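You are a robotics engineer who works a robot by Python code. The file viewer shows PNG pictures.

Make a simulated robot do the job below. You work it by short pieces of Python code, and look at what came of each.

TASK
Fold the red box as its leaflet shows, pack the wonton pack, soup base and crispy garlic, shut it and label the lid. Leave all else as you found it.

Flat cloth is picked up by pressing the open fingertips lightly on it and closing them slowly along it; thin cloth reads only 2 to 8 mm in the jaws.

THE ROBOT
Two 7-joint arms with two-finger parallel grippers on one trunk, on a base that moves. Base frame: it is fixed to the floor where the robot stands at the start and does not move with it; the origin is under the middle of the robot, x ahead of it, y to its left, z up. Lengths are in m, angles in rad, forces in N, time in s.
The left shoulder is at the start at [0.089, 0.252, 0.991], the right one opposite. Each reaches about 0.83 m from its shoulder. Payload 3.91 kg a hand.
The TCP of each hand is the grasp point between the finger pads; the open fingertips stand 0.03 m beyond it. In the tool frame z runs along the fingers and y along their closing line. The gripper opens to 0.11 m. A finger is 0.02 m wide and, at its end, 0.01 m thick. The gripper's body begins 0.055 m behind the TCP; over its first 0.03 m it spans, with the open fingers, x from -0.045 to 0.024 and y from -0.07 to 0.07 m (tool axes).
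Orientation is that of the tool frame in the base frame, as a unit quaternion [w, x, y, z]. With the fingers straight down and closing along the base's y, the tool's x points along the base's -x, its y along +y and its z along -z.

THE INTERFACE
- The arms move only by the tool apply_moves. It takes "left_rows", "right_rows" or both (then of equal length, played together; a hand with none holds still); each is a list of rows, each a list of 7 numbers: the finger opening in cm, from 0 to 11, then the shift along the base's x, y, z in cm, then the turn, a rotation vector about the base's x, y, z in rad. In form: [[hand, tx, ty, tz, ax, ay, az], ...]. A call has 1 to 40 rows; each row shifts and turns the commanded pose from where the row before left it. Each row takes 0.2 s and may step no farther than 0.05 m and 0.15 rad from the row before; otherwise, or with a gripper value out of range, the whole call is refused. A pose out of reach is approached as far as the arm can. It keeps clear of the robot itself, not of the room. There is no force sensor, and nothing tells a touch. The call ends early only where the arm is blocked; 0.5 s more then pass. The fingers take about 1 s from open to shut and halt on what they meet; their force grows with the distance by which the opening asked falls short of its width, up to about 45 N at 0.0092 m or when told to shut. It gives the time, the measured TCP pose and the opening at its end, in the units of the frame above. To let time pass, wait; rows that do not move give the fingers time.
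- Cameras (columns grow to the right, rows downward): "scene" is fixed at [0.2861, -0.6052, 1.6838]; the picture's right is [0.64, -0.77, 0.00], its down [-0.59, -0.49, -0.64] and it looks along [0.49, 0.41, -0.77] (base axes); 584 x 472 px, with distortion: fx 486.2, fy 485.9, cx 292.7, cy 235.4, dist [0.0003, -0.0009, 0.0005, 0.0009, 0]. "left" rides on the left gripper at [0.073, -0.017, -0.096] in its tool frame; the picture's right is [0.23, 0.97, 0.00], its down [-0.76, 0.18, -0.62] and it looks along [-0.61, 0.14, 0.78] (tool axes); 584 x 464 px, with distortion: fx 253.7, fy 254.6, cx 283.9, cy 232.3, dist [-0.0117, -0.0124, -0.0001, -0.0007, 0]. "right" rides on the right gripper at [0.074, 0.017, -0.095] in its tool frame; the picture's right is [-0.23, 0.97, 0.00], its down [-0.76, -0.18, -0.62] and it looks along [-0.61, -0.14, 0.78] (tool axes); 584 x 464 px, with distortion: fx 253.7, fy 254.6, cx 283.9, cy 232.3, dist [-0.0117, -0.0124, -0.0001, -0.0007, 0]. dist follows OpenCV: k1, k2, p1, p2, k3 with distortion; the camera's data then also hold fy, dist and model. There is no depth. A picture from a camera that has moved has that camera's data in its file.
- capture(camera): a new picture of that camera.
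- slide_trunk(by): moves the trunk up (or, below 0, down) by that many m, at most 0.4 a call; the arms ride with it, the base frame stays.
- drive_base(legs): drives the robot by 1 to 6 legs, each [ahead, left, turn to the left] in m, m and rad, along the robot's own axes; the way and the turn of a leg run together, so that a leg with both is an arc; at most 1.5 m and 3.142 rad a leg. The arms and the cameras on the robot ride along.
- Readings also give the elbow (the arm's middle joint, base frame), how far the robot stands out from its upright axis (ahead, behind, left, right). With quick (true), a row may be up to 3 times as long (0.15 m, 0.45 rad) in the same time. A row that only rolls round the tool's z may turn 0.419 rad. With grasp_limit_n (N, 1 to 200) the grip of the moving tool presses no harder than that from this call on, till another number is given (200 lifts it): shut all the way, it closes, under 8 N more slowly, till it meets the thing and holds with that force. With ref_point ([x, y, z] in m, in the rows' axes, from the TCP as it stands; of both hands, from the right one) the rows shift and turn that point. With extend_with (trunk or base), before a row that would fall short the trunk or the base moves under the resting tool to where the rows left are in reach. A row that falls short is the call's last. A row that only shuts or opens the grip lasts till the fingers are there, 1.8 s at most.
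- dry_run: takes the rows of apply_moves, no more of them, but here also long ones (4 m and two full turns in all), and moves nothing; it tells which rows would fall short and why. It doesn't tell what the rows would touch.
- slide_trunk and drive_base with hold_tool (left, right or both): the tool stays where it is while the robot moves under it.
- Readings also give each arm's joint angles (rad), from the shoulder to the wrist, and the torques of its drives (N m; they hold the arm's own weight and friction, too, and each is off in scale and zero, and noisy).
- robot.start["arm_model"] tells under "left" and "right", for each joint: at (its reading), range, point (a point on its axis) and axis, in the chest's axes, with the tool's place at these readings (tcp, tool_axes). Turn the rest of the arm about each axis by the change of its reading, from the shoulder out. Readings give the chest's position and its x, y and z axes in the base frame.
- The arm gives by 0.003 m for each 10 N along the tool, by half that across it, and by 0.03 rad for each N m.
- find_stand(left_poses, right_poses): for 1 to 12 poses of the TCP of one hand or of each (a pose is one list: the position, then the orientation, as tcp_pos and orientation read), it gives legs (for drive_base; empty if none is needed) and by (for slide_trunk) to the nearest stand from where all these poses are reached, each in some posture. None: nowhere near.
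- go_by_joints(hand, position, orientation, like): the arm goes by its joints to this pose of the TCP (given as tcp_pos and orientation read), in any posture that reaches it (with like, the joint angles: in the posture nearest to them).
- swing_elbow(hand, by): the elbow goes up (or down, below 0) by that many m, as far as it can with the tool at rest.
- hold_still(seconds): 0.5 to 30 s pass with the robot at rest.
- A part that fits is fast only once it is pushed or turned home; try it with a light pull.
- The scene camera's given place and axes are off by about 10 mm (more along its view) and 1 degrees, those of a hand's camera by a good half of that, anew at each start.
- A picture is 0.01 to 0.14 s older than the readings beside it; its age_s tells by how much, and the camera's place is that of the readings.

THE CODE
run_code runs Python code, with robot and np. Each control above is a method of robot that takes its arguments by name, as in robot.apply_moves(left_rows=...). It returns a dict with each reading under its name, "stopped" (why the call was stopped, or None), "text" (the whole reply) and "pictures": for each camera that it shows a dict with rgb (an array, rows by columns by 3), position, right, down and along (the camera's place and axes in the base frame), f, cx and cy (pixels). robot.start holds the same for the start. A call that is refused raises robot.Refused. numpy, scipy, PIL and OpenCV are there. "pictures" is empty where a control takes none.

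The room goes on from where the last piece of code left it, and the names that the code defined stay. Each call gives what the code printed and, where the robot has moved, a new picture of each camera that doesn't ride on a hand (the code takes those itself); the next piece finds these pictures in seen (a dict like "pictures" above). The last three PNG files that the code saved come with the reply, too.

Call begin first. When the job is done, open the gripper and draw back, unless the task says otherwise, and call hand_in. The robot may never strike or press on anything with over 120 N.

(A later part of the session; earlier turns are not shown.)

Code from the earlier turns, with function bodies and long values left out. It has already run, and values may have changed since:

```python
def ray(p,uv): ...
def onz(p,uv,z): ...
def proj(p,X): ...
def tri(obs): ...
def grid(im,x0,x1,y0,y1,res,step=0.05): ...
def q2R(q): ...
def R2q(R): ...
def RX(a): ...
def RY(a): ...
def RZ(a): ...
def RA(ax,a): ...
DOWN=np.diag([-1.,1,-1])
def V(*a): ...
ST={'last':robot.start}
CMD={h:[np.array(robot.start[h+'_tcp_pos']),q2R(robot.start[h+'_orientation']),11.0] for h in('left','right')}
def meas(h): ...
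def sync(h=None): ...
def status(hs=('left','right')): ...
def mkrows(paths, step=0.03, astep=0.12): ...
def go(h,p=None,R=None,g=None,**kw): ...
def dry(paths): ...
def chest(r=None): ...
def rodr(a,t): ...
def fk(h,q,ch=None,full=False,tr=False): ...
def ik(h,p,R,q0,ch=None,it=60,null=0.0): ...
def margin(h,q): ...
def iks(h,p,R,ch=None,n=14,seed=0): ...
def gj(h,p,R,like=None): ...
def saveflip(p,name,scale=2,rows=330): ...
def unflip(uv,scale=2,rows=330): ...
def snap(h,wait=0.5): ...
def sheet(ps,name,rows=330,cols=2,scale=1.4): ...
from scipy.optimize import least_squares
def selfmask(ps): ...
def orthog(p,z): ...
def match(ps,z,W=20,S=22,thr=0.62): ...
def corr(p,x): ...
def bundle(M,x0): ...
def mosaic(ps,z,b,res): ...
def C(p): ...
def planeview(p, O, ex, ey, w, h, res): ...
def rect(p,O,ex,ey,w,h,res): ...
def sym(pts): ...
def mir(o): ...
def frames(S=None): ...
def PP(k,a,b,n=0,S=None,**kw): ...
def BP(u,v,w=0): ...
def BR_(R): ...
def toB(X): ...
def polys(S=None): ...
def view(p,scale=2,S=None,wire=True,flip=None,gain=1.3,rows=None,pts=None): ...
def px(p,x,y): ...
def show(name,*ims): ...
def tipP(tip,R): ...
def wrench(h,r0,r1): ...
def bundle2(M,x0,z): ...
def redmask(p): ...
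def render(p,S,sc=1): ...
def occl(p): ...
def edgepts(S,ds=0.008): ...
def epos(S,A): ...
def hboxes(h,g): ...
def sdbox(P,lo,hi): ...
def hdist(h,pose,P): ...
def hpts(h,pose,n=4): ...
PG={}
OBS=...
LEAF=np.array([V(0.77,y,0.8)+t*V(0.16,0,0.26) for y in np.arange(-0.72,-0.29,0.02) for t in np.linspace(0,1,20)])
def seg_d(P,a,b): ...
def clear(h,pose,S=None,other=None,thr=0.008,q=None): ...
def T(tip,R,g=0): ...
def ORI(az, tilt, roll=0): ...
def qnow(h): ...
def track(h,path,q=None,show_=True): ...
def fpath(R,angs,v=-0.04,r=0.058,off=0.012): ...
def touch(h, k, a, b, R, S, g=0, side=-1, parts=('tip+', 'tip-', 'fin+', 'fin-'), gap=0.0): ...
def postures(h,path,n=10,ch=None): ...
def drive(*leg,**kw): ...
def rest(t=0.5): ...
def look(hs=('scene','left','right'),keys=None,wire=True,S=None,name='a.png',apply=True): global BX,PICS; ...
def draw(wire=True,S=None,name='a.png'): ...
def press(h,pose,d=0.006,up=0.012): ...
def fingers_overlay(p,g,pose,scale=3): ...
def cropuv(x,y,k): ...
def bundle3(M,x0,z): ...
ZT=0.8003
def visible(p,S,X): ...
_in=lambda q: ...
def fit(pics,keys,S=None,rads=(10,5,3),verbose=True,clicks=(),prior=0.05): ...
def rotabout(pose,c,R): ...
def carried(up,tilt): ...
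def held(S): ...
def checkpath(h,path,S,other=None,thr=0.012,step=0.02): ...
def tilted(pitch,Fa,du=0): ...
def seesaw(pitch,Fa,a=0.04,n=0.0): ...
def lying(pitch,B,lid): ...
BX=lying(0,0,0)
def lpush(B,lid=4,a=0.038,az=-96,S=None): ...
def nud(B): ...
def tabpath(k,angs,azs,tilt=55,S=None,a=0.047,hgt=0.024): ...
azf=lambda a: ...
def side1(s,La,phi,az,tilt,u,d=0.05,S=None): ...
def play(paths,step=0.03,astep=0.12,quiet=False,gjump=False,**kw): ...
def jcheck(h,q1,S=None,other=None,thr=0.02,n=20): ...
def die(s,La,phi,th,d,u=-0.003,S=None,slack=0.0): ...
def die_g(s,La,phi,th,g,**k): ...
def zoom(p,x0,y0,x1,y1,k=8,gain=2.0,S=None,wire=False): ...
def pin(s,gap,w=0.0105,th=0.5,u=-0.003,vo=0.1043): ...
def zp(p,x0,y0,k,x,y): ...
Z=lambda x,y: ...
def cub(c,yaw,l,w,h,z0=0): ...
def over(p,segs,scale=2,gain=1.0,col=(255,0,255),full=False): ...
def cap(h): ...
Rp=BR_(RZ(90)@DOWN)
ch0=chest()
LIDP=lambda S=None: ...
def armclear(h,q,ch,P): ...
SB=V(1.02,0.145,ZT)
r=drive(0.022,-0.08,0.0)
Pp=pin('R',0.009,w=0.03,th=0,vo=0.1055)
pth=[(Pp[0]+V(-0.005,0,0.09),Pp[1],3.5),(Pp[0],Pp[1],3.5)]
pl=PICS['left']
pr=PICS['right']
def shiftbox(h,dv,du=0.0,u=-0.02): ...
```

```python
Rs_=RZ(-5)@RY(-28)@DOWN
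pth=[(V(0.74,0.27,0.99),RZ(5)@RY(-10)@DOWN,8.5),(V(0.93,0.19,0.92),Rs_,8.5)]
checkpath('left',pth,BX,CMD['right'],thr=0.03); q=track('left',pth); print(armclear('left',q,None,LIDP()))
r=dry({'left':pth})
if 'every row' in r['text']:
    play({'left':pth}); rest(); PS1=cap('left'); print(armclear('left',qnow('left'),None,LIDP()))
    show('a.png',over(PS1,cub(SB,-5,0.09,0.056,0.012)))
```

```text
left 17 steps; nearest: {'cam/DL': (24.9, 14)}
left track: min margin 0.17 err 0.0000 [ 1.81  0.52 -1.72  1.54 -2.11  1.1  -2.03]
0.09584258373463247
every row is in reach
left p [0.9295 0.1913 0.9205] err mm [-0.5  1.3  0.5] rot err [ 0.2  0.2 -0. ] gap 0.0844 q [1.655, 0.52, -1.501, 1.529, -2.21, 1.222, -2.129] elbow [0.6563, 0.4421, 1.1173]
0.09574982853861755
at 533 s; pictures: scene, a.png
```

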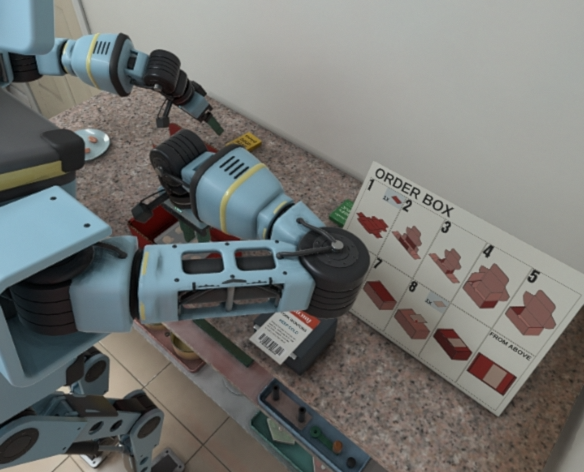

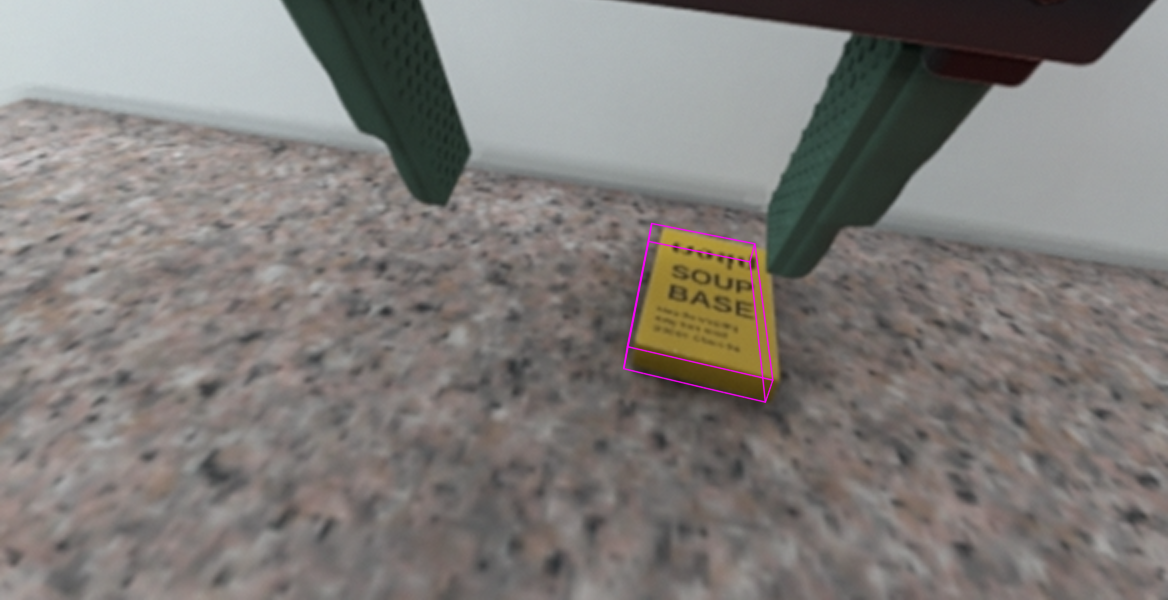

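```python
show('b.png',zoom(PS1,600,200,820,430,k=10,gain=1.6))
```

```text
at 533 s; pictures: b.png
```

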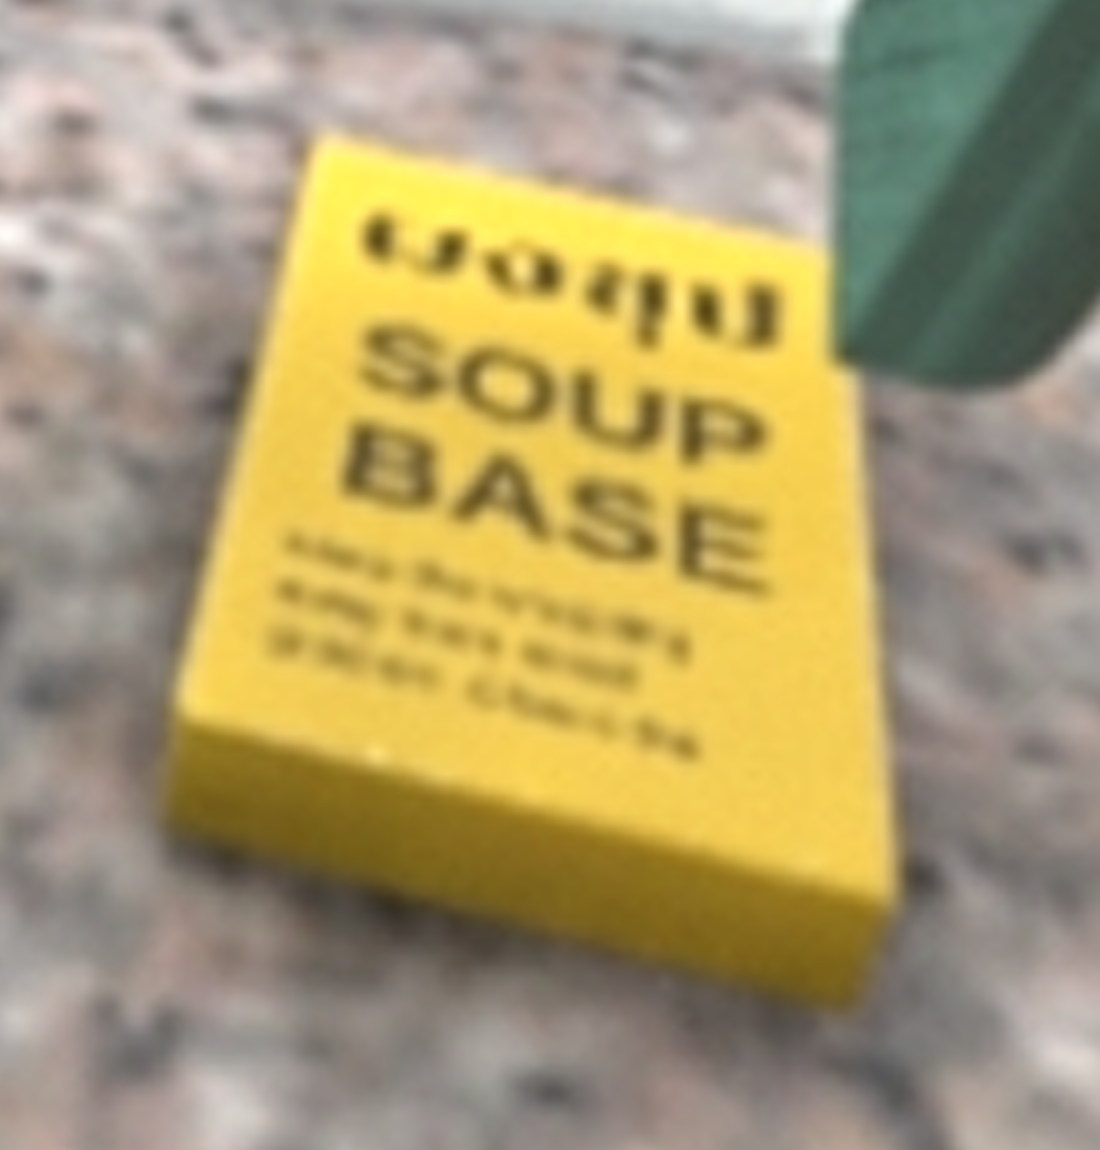

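```python
def fitcub(obs,x0,z0=None):
    z0=ZT if z0 is None else z0
    def f(x):
        R=RZ(x[2]); return np.concatenate([proj(p,V(x[0],x[1],z0)+R@V(s[0]*x[3]/2,s[1]*x[4]/2,s[2]*x[5]))-uv for p,s,uv in obs])
    o=least_squares(f,x0,x_scale=[.001,.001,1,.001,.001,.001]); print(np.round(o.x,4),'res',np.round(np.abs(o.fun).max(),2)); return o.x
Z=lambda x,y: zp(PS1,600,200,10,x,y)
xs=fitcub([(PS1,(1,1,1),Z(320,127)),(PS1,(-1,1,1),Z(172,707)),(PS1,(-1,-1,1),Z(897,897)),(PS1,(-1,1,0),Z(160,825)),(PS1,(-1,-1,0),Z(858,1015)),(PS1,(1,-1,1),Z(848,255))],[1.02,0.14,-5,0.09,0.056,0.012])
SB=V(xs[0],xs[1],ZT); tl=25
Rs_=RZ(xs[2])@RY(-tl)@DOWN
# the pad's lowest corner 2 mm above the table, pad centred on the pack
GS=T(SB+V(0,0,0.002+0.01*np.sin(np.radians(tl)))+RZ(xs[2])@V(0.002,0,0),Rs_,8.0)
pth=[(GS[0]+V(-0.015,0,0.045),Rs_,8.0),GS]
checkpath('left',pth,BX,CMD['right'],thr=0.03); q=track('left',pth); print(armclear('left',q,None,LIDP())); r=dry({'left':pth})
offS=GS[1].T@(SB-GS[0]); RpS=BR_(RY(-tl)@DOWN); PSg=(BP(0.003,0.038,0.0225)-RpS@offS,RpS,6.5); print(clear('left',PSg,BX,CMD['right']))
```

```text
[ 1.0187  0.1404 -7.9894  0.0853  0.0558  0.0129] res 0.54
left 8 steps; nearest: {'tip+/table': (2.0, 7), 'tip-/table': (2.0, 7), 'fin+/table': (28.8, 7), 'fin-/table': (28.8, 7)}
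left track: min margin 0.52 err 0.0001 [ 1.66  0.12 -1.72  0.76 -1.91  0.9  -2.47]
0.06782815122324798
every row is in reach
{}
at 533 s; pictures: scene
```

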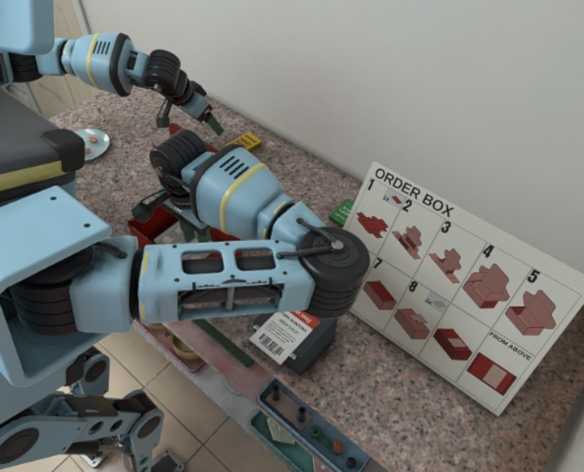

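```python
GS=(GS[0]-V(0,0,0.001),GS[1],8.0)
play({'left':pth[:1]},quiet=True); play({'left':[GS]},step=0.012); rest()
play({'left':[(None,None,0)]},gjump=True,grasp_limit_n=15); r=rest(0.8); print(r['left_finger_gap'])
G0=meas('left'); offS=G0[1].T@(SB-G0[0]); RrelS=G0[1].T@RZ(xs[2])
play({'left':[(CMD['left'][0]+V(-0.008,0,0.04),None,None)]},step=0.012); r1=rest(); print(r1['left_finger_gap'])
pl=cap('left'); p_,R_=meas('left')
show('a.png',over(pl,cub(p_+R_@offS,xs[2],xs[3],xs[4],xs[5])))
```

```text
left p [1.0084 0.1419 0.8325] err mm [ 0.3  0.1 -0.2] rot err [-0.   0.3 -0.4] gap 0.0804 q [1.576, 0.117, -1.503, 0.75, -2.077, 0.972, -2.527] elbow [0.6777, 0.314, 1.0823]
left p [1.009  0.1456 0.8326] err mm [ 0.9  3.8 -0.1] rot err [-0.   0.3 -0.2] gap 0.0546 q [1.576, 0.117, -1.503, 0.749, -2.077, 0.97, -2.529] elbow [0.6777, 0.314, 1.0823]
0.0546
left p [1.     0.1435 0.8724] err mm [-0.1  1.7 -0.3] rot err [ 0.1  0.3 -0.2] gap 0.0546 q [1.632, 0.197, -1.503, 0.93, -2.082, 1.063, -2.445] elbow [0.683, 0.3394, 1.1033]
0.0546
at 541 s; pictures: scene, a.png
```

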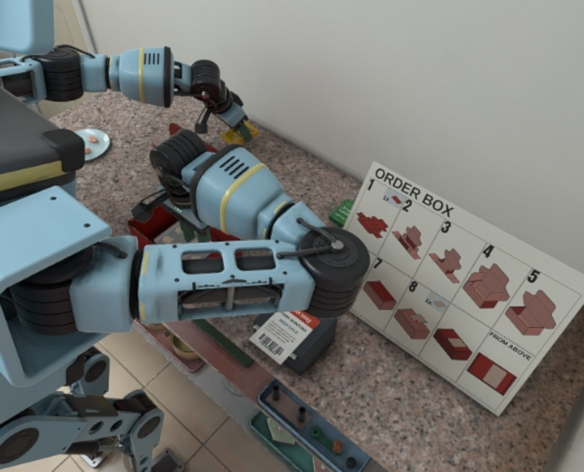

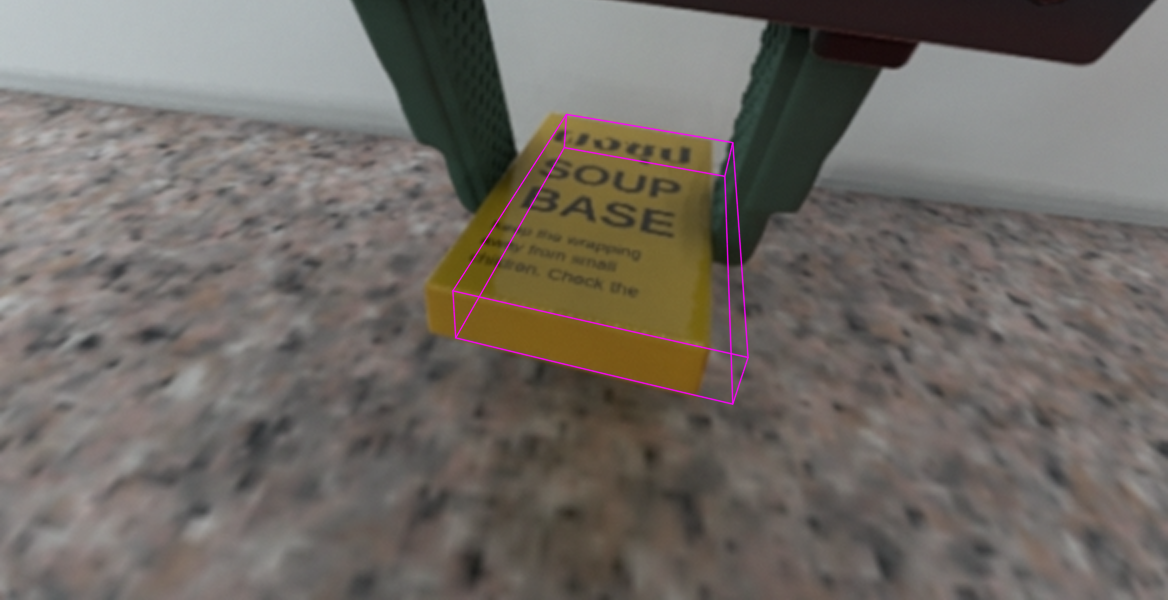

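```python
offS[1]=0
PSg=(BP(0.003,0.037,0.0225)-RpS@offS,RpS,0)
pr_=[(V(0.66,-0.21,1.0),DOWN,7.0)]
checkpath('right',pr_,BX,CMD['left'],thr=0.02); track('right',pr_); play({'right':pr_})
path=[(V(0.93,0.21,0.95),Rs_,0),(V(0.76,0.28,0.99),RY(-tl)@DOWN,0),(V(0.65,0.24,0.99),RpS,0),(PSg[0]+V(-0.025,0.02,0.11),RpS,0),(PSg[0]+V(-0.005,0,0.075),RpS,0)]
CMD['left'][2]=5.5; checkpath('left',[(p,R,5.5) for p,R,g in path]+[(PSg[0],RpS,6.4)],BX,CMD['right'],thr=0.025); CMD['left'][2]=0
track('left',path+[PSg]); r=dry({'left':path+[PSg]})
```

```text
right 6 steps; nearest: {}
right track: min margin 0.10 err 0.0000 [ 1.87  1.13 -1.53  2.36 -1.59  1.58 -1.91]
right p [ 0.6597 -0.2087  1.    ] err mm [-0.3  1.3  0. ] rot err [ 0.1  0.1 -0. ] gap 0.0699 q [1.78, 1.127, -1.421, 2.363, -1.6, 1.625, -1.915] elbow [0.5298, -0.4856, 1.1733]
left 40 steps; nearest: {'tip+/Ls': (18.8, 38), 'tip+/Li': (15.1, 39), 'tip+/FL': (19.7, 39), 'fin+/FL': (15.2, 39), 'tip+/BL': (19.7, 39), 'fin+/L': (18.8, 39), 'fin+/Ls': (13.1, 39), 'fin+/Li': (11.7, 39), 'fin+/BL': (15.8, 39), 'tip+/L': (23.0, 39), 'tip+/base': (20.9, 39), 'tip-/base': (20.9, 39), 'body/F': (22.4, 39), 'body/FL': (19.1, 39), 'body/L': (16.5, 39), 'body/Ls': (13.9, 39), 'body/Li': (13.9, 39), 'tip+/table': (23.3, 39), 'tip-/table': (23.3, 39)}
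left track: min margin 0.02 err 0.0689 [ 1.85  0.04 -2.06  2.04 -2.26  1.41 -0.96]
left hand would fall short: row 3, 4 (row 3: joint 4 at its end (1 is at the shoulder); short by 0.045 m and 0.0 rad; another posture of the arm reaches the last pose; with extend_with the robot looks for a place from which the rows are in reach)
at 542 s; pictures: scene
```

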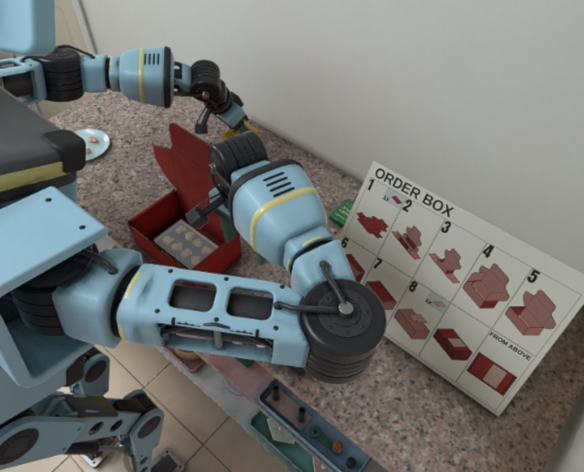

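```python
play({'left':[(V(0.93,0.21,0.94),Rs_,0),(V(0.80,0.28,0.96),RY(-tl)@DOWN,0)]},step=0.025,quiet=True)
drive(-0.09,0,0)
path=[(V(0.65,0.24,0.96),RpS,0),(PSg[0]+V(-0.02,0.02,0.10),RpS,0),(PSg[0]+V(-0.005,0,0.075),RpS,0)]
CMD['left'][2]=5.5; checkpath('left',[(p,R,5.5) for p,R,g in path],BX,CMD['right'],thr=0.03); CMD['left'][2]=0
track('left',path+[PSg]); r=dry({'left':path+[PSg]})
if 'every row' in r['text']:
    play({'left':path},step=0.025); S1=look(keys=['x','y','yaw'],apply=False)
```

```text
None [0.2239, 0.054, 0.002] [0.2539, 0.0519, 1.2011]
left 16 steps; nearest: {'tip+/Ls': (28.9, 15), 'tip+/Li': (28.9, 15)}
left track: min margin 0.19 err 0.0000 [ 1.79  0.13 -1.95  1.81 -2.25  1.32 -1.28]
every row is in reach
left p [0.6551 0.0303 0.9299] err mm [-0.9 -0.  -0.1] rot err [0.1 0.2 0.1] gap 0.0546 q [1.625, 0.194, -1.564, 1.911, -2.3, 1.67, -1.48] elbow [0.5906, 0.3409, 1.0938]
n 237 med px 0.32 x=0.6674 y=-0.0087 yaw=-1.3(0.1)
at 550 s; pictures: scene, a.png, s.png
```

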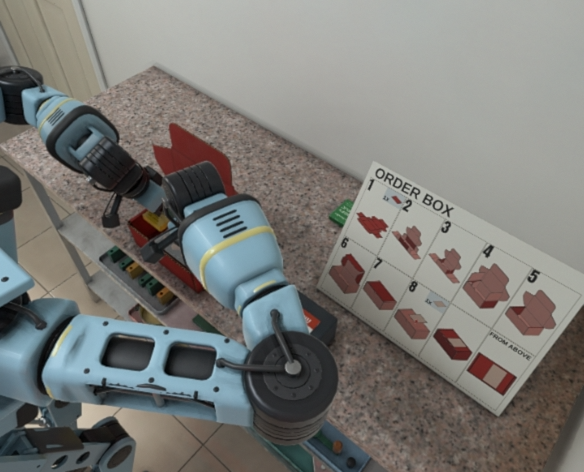

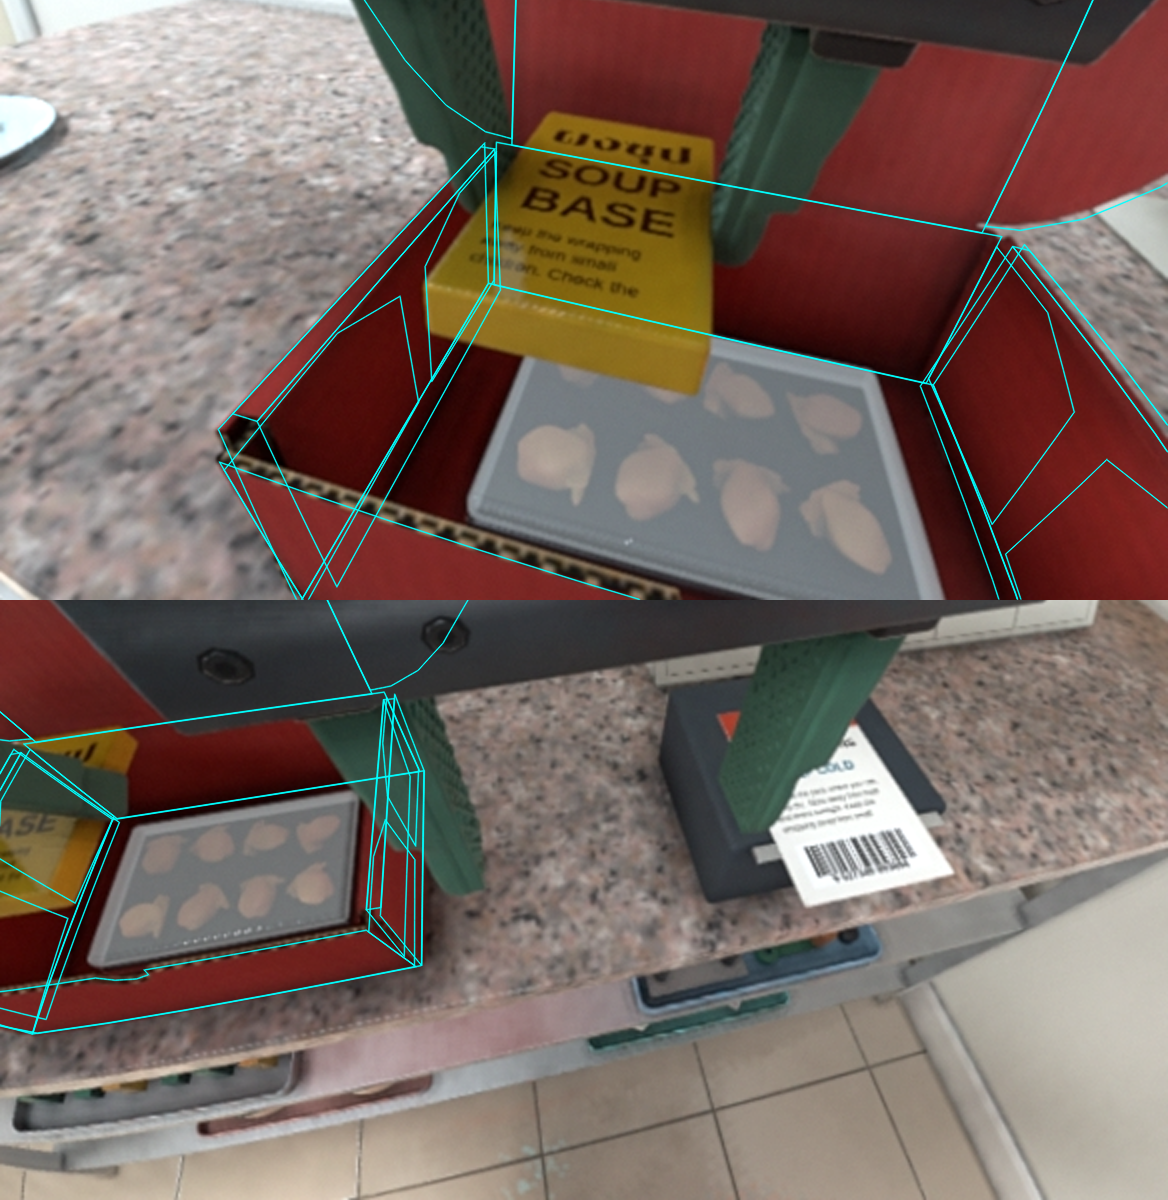

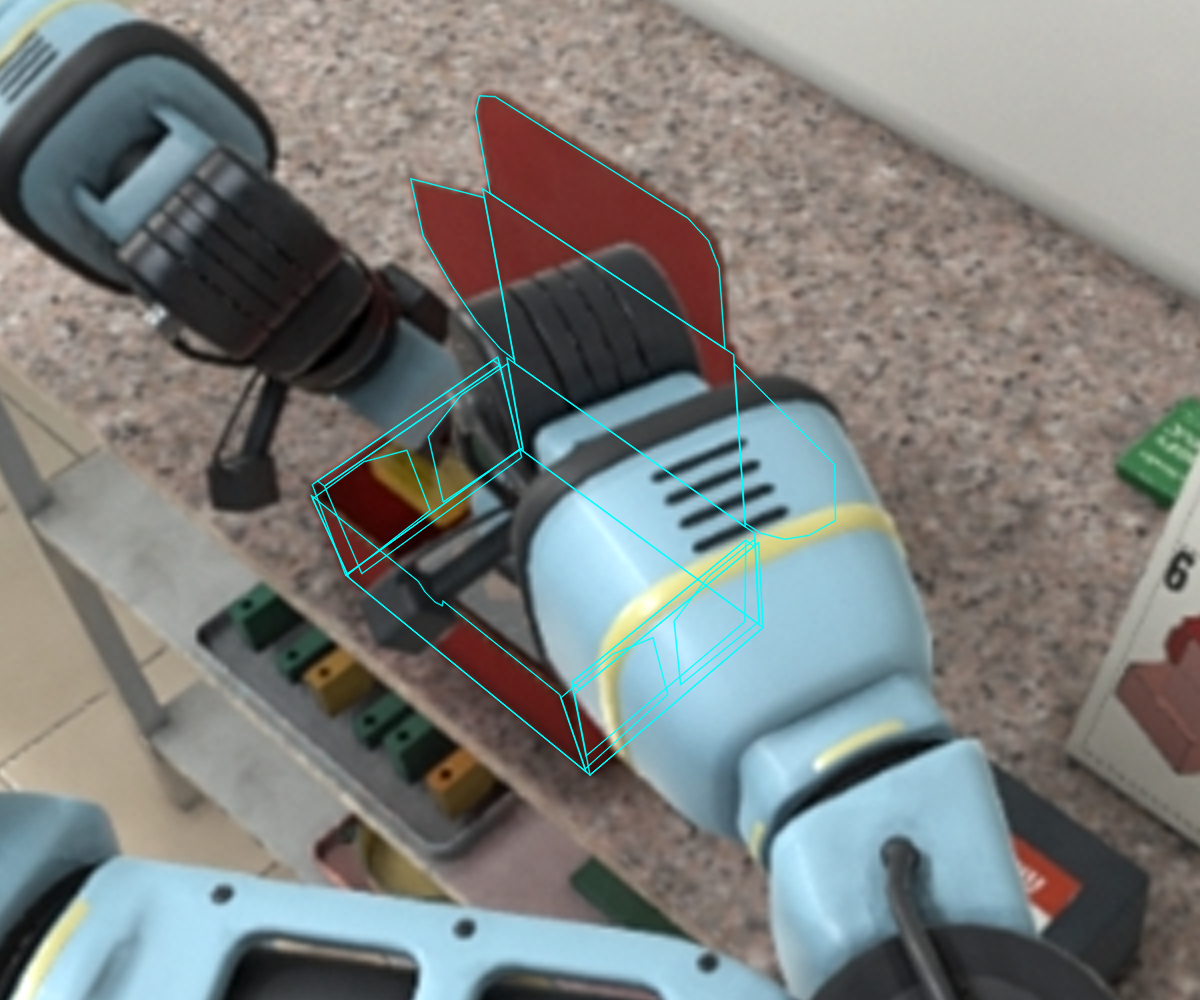

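```python
BX.update(x=0.6676,y=-0.008,yaw=-1.15)
RpS=BR_(RY(-tl)@DOWN); PSg=(BP(0.003,0.037,0.0225)-RpS@offS,RpS,0)
play({'left':[(PSg[0]+V(0,0,0.01),RpS,0)]},step=0.012); r0=rest()
play({'left':[PSg]},step=0.004); r1=rest(); print(wrench('left',r0,r1)); status(['left'])
play({'left':[(None,None,6.4)]},gjump=True,quiet=True); rest(0.5)
play({'left':[(PSg[0]+V(-0.005,0,0.075),RpS,6.4)]},step=0.015)
look(wire=False)
```

```text
left p [0.6602 0.0303 0.8666] err mm [-0.7  1.2  1.6] rot err [ 0.2 -0.1  0.4] gap 0.0546 q [1.543, 0.19, -1.66, 1.817, -2.412, 1.548, -1.482] elbow [0.5784, 0.3383, 1.067]
left p [0.6597 0.0286 0.8571] err mm [-1.2 -0.5  2.1] rot err [-0.2 -0.1  0.3] gap 0.0546 q [1.532, 0.188, -1.67, 1.805, -2.423, 1.534, -1.48] elbow [0.5783, 0.3356, 1.064]
[ 1.1891 -0.7651 -5.0831]
left p [0.6597 0.0286 0.8571] err mm [-1.2 -0.5  2.1] rot err [-0.1 -0.1  0.3] gap 0.0546 q [1.532, 0.188, -1.669, 1.805, -2.423, 1.534, -1.48] elbow [0.5783, 0.3356, 1.064]
left p [0.6539 0.0285 0.9313] err mm [-2.  -0.6  1.3] rot err [-0.   0.   0.2] gap 0.0635 q [1.639, 0.19, -1.574, 1.911, -2.29, 1.66, -1.47] elbow [0.5891, 0.3379, 1.0978]
at 557 s; pictures: scene, a.png, s.png
```

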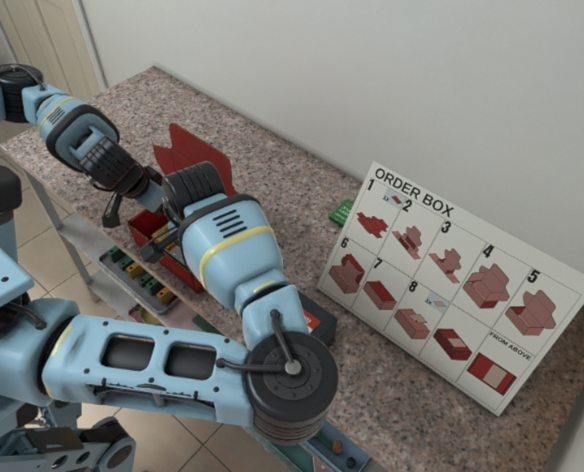

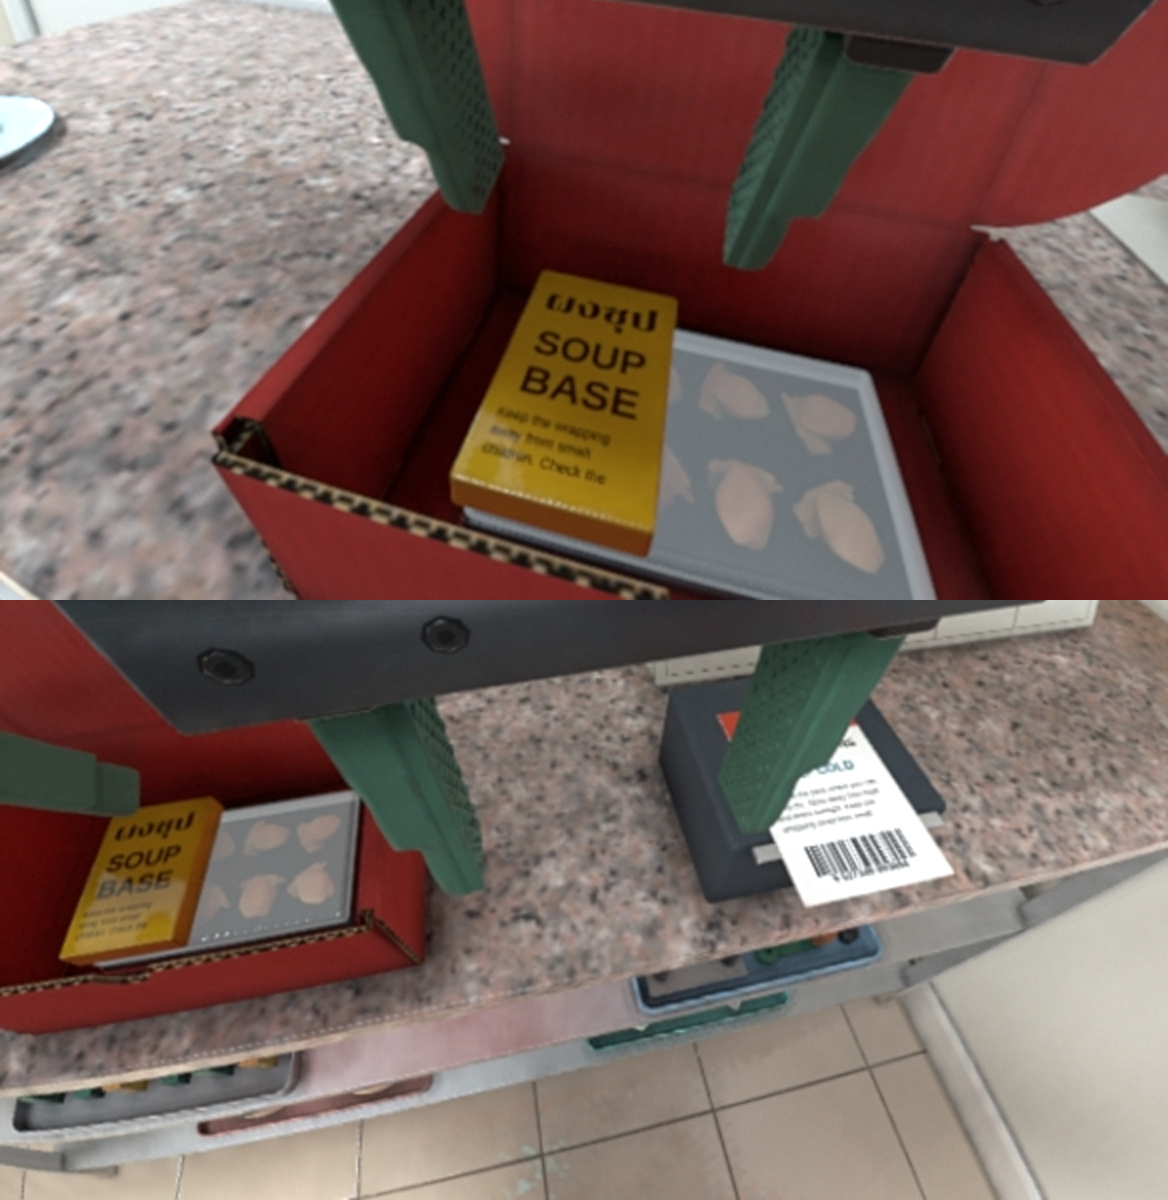

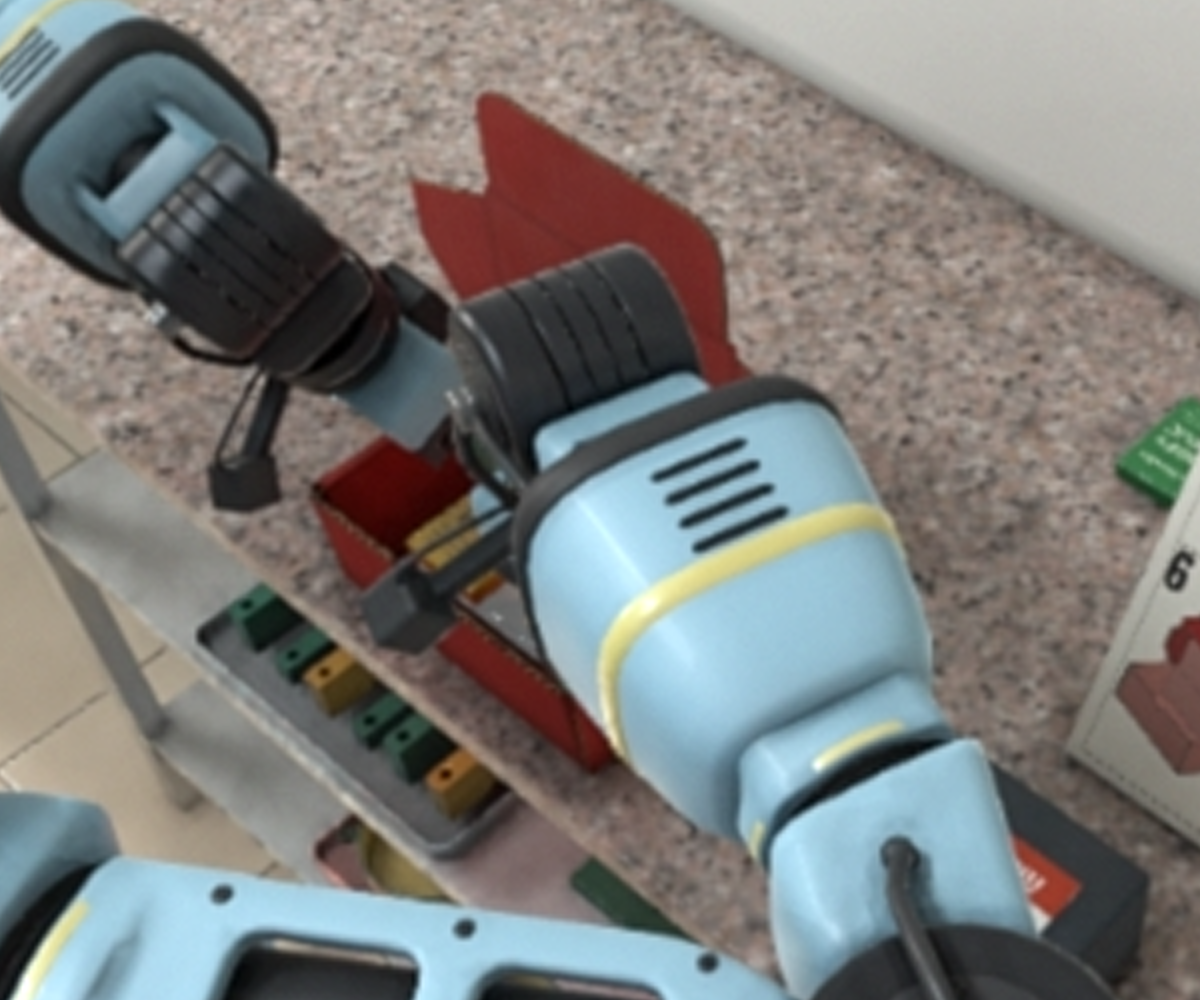

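```python
Pp=pin('L',0.009,w=0.03,th=0,vo=0.1052,u=-0.02)
pth=[(CMD['left'][0]+V(-0.015,0.02,0.025),RpS,5.0),(Pp[0]+V(0,0,0.085),Pp[1],3.2)]
checkpath('left',pth,BX,CMD['right'],thr=0.02); play({'left':pth},quiet=True)
look(keys=['x','y','yaw'],hs=('scene','left','right'))
shiftbox('left',0.16)
look(keys=['x','y','yaw'])
```

```text
left 5 steps; nearest: {}
n 315 med px 0.26 x=0.6675 y=-0.0091 yaw=-1.0(0.1)
pinch 0.0087
left p [0.6281 0.2527 0.9717] err mm [-1.2  0.8  1.4] rot err [ 0.   0.  -0.1] gap 0.0321 q [1.641, 0.845, -1.346, 2.133, -1.724, 1.679, -1.902] elbow [0.505, 0.5324, 1.1338]
n 336 med px 0.39 x=0.6694 y=0.1518 yaw=-1.0(0.1)
at 570 s; pictures: scene, a.png, s.png
```

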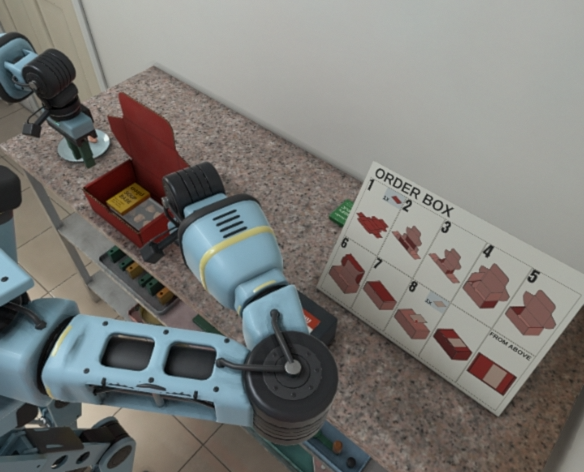

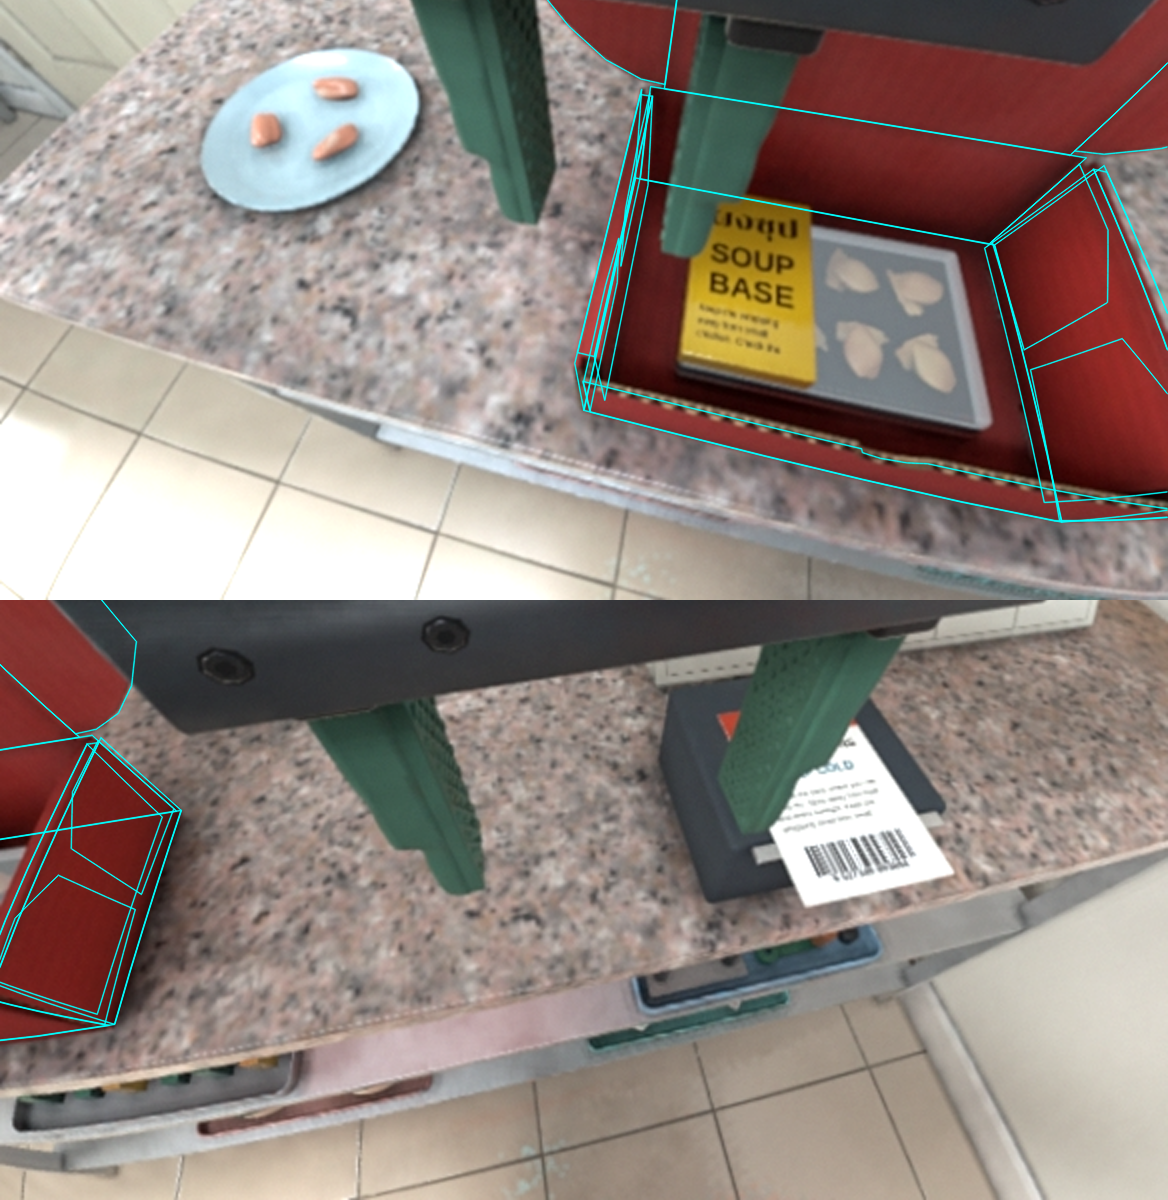

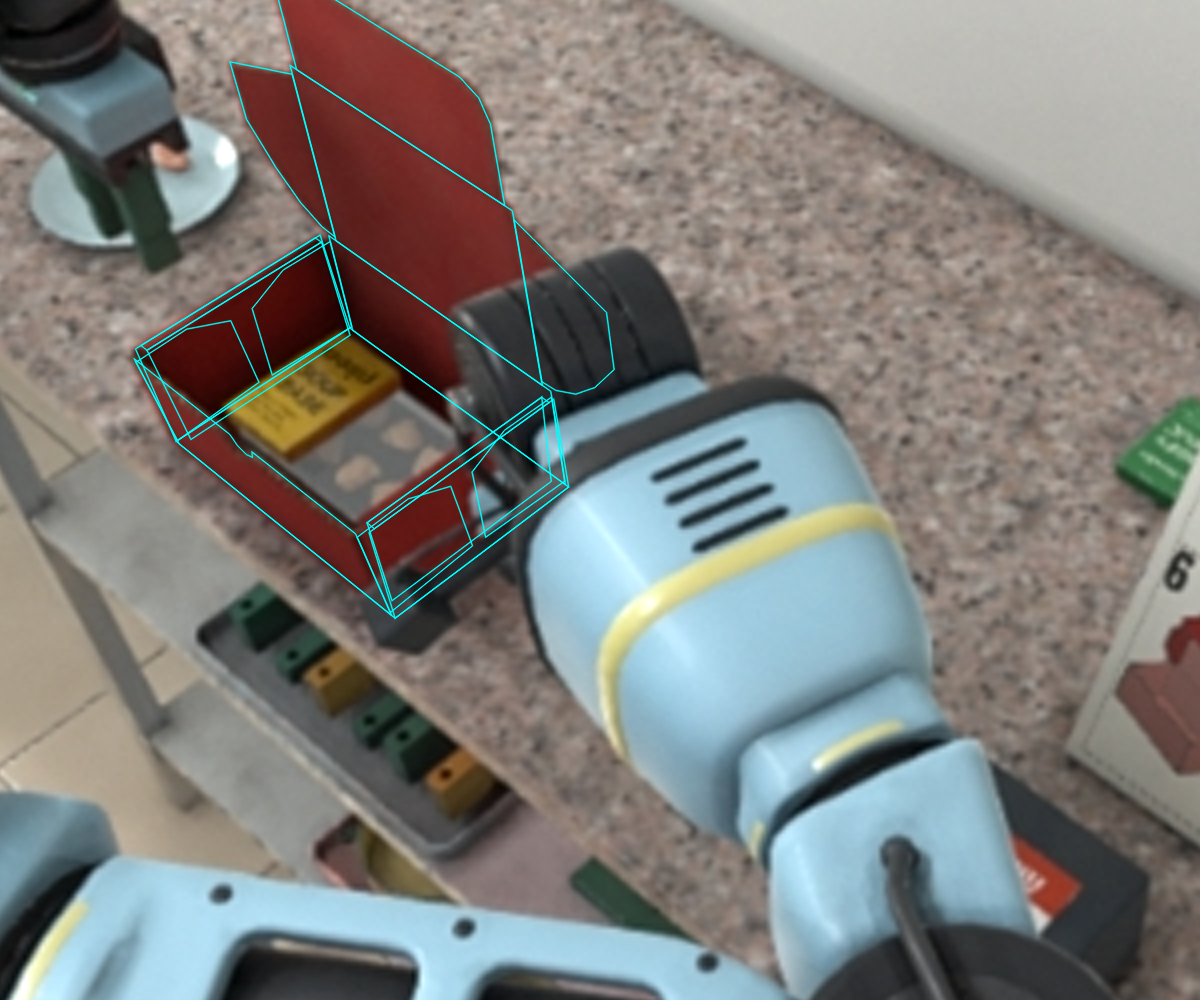

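```python
pth=[(V(0.68,-0.14,0.98),RZ(-5)@RY(-10)@DOWN,8.0),(V(0.83,-0.14,0.93),RZ(-20)@RY(-25)@DOWN,8.0)]
checkpath('right',pth,BX,CMD['left'],thr=0.04); q=track('right',pth); print(armclear('right',q,None,LEAF))
r=dry({'right':pth})
if 'every row' in r['text']:
    play({'right':pth}); rest(); PG1=cap('right')
    GC=V(0.99,-0.228,ZT)
    im=over(PG1,cub(GC,0,0.075,0.055,0.015))
    show('a.png',im)
print(LEAF.min(0),LEAF.max(0))
```

```text
right 15 steps; nearest: {}
right track: min margin 0.22 err 0.0000 [ 1.85  0.56 -1.73  1.55 -2.08  1.29 -1.68]
0.19137691205258817
every row is in reach
right p [ 0.8301 -0.1396  0.9304] err mm [0.1 0.4 0.4] rot err [0.1 0.  0.1] gap 0.08 q [1.716, 0.564, -1.534, 1.55, -2.176, 1.401, -1.751] elbow [0.5611, -0.3518, 1.1304]
[ 0.77 -0.72  0.8 ] [ 0.93 -0.3   1.06]
at 573 s; pictures: scene, a.png
```

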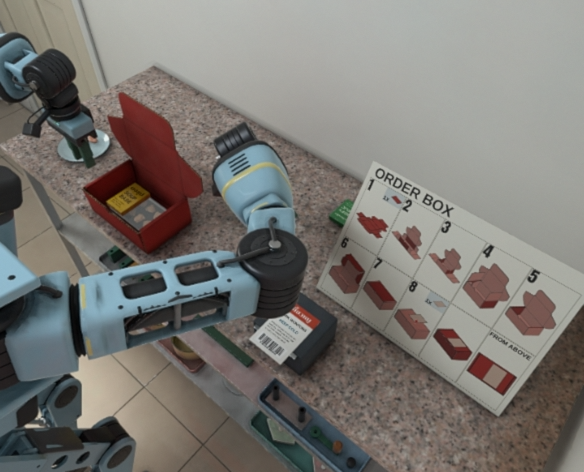

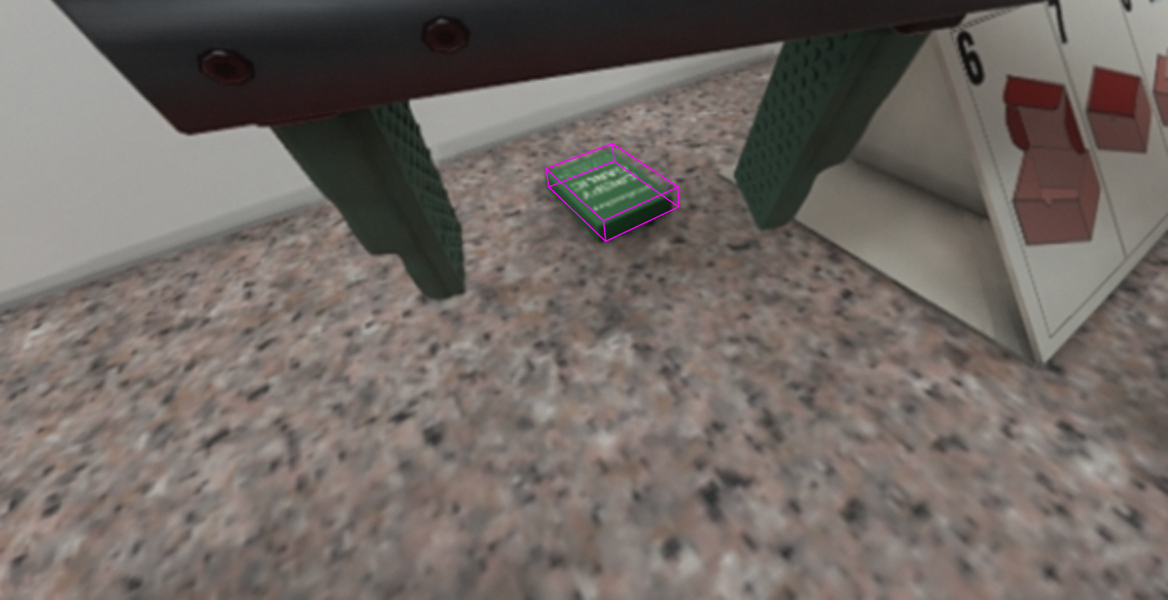

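```python
view(PG1,2,BX,False)
print('stand foot',onz(PG1,px(PG1,1042,364),ZT),'rear',onz(PG1,px(PG1,716,171),ZT))
show('b.png',zoom(PG1,520,120,710,270,k=12,gain=2.0))
```

```text
stand foot [ 0.7743 -0.2998  0.8003] rear [ 0.9685 -0.3029  0.8003]
at 573 s; pictures: b.png
```

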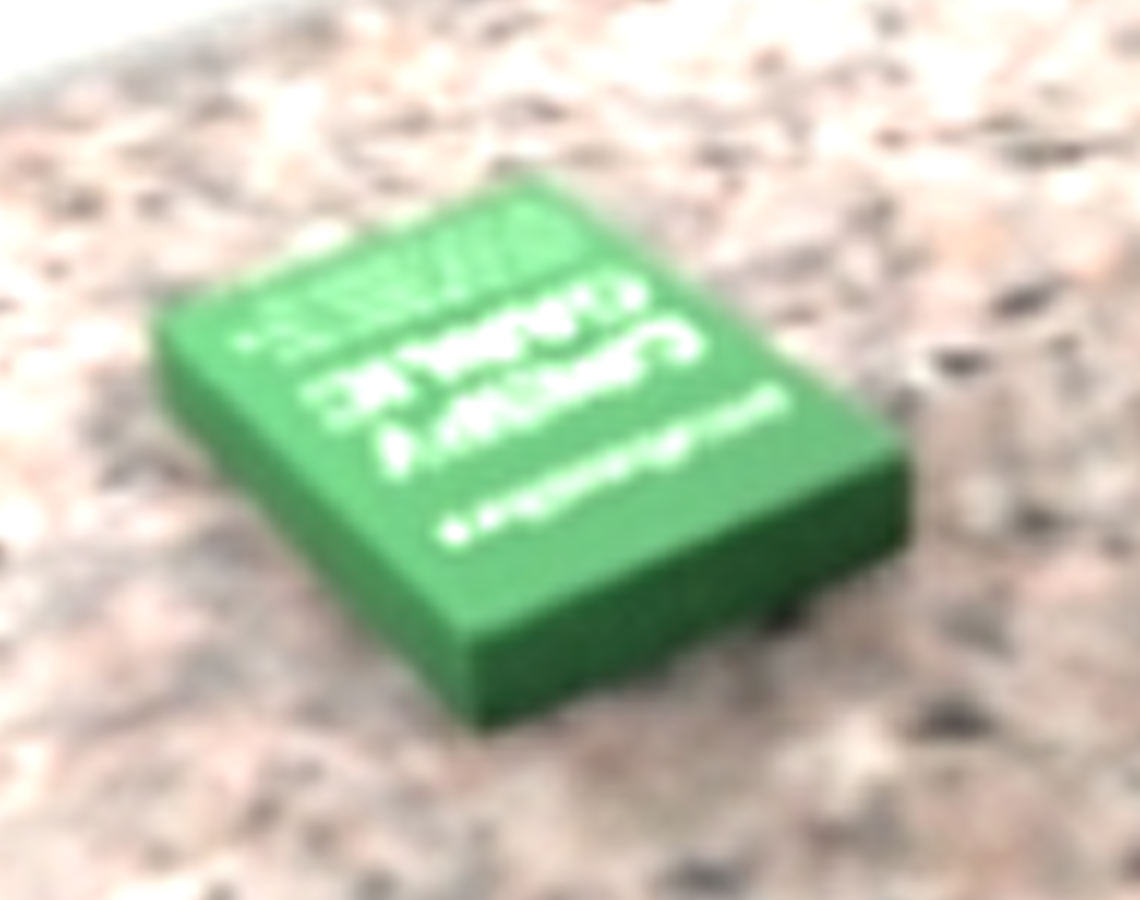

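```python
Z=lambda x,y: zp(PG1,520,120,12,x,y)
xg=fitcub([(PG1,(1,1,1),Z(148,312)),(PG1,(-1,1,1),Z(472,637)),(PG1,(-1,-1,1),Z(915,445)),(PG1,(-1,1,0),Z(482,740)),(PG1,(-1,-1,0),Z(912,545)),(PG1,(1,-1,1),Z(535,165)),(PG1,(1,1,0),Z(160,400))],[0.99,-0.228,0,0.075,0.055,0.013])
GC=V(xg[0],xg[1],ZT); ch0=chest(); rb=ST['last']['robot x, y, heading']; print(rb)
for yo,tlg in ((0,25),(-10,25),(-10,32)):
    Rg=RZ(xg[2]+yo)@RY(-tlg)@DOWN; P=T(GC+V(0.002,0,0.001+0.01*np.sin(np.radians(tlg))),Rg,8.0)
    for by in (0.12,0.17,0.22,0.27):
        ch=(ch0[0]+V(0.315-rb[0],by-rb[1],0),ch0[1])
        q,e=ik('right',P[0],Rg,[1.6,0.2,-1.5,0.9,-2.1,1.05,-2.2],ch,it=60,null=0.0)
        print(yo,tlg,by,'e %.4f'%e,np.round(q,2),'leaf %.3f'%armclear('right',q,ch,LEAF),'lid %.3f'%armclear('right',q,ch,LIDP()),'hand %.3f'%min(hdist('right',P,LEAF).values()),np.round(fk('right',q,ch,True)[2][3],2))
```

```text
[ 0.99   -0.2247 -1.689   0.0756  0.0527  0.0125] res 0.35
[0.2237, 0.054, 0.002]
0 25 0.12 e 0.0000 [ 1.55  0.69 -1.51  1.11 -2.    0.91 -2.56] leaf 0.013 lid 0.199 hand 0.032 [ 0.62 -0.32  1.1 ]
0 25 0.17 e 0.0000 [ 1.55  0.74 -1.49  1.04 -1.92  0.88 -2.71] leaf 0.016 lid 0.189 hand 0.032 [ 0.61 -0.28  1.1 ]
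0 25 0.22 e 0.0002 [ 1.54  0.77 -1.47  0.93 -1.81  0.85 -2.89] leaf 0.018 lid 0.174 hand 0.032 [ 0.61 -0.24  1.1 ]
0 25 0.27 e 0.0369 [ 1.58  0.76 -1.55  0.76 -1.6   0.8  -2.98] leaf 0.018 lid 0.153 hand 0.032 [ 0.61 -0.19  1.11]
-10 25 0.12 e 0.0000 [ 1.56  0.66 -1.52  1.12 -2.09  0.97 -2.32] leaf 0.027 lid 0.187 hand 0.044 [ 0.63 -0.31  1.1 ]
-10 25 0.17 e 0.0000 [ 1.55  0.72 -1.5   1.06 -2.02  0.92 -2.46] leaf 0.030 lid 0.178 hand 0.044 [ 0.62 -0.28  1.1 ]
-10 25 0.22 e 0.0001 [ 1.55  0.75 -1.48  0.96 -1.93  0.88 -2.62] leaf 0.033 lid 0.164 hand 0.044 [ 0.61 -0.24  1.1 ]
-10 25 0.27 e 0.0000 [ 1.54  0.76 -1.45  0.81 -1.81  0.85 -2.82] leaf 0.034 lid 0.144 hand 0.044 [ 0.61 -0.19  1.1 ]
-10 32 0.12 e 0.0000 [ 1.55  0.71 -1.56  1.24 -2.26  0.89 -2.15] leaf 0.034 lid 0.175 hand 0.047 [ 0.62 -0.33  1.09]
-10 32 0.17 e 0.0000 [ 1.54  0.78 -1.54  1.18 -2.18  0.83 -2.28] leaf 0.037 lid 0.170 hand 0.047 [ 0.6  -0.29  1.1 ]
-10 32 0.22 e 0.0001 [ 1.53  0.82 -1.52  1.1  -2.08  0.77 -2.44] leaf 0.039 lid 0.160 hand 0.047 [ 0.59 -0.26  1.1 ]
-10 32 0.27 e 0.0000 [ 1.52  0.84 -1.5   0.97 -1.94  0.71 -2.64] leaf 0.040 lid 0.146 hand 0.047 [ 0.59 -0.21  1.1 ]
at 573 s; pictures: none, as the robot has not moved
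```

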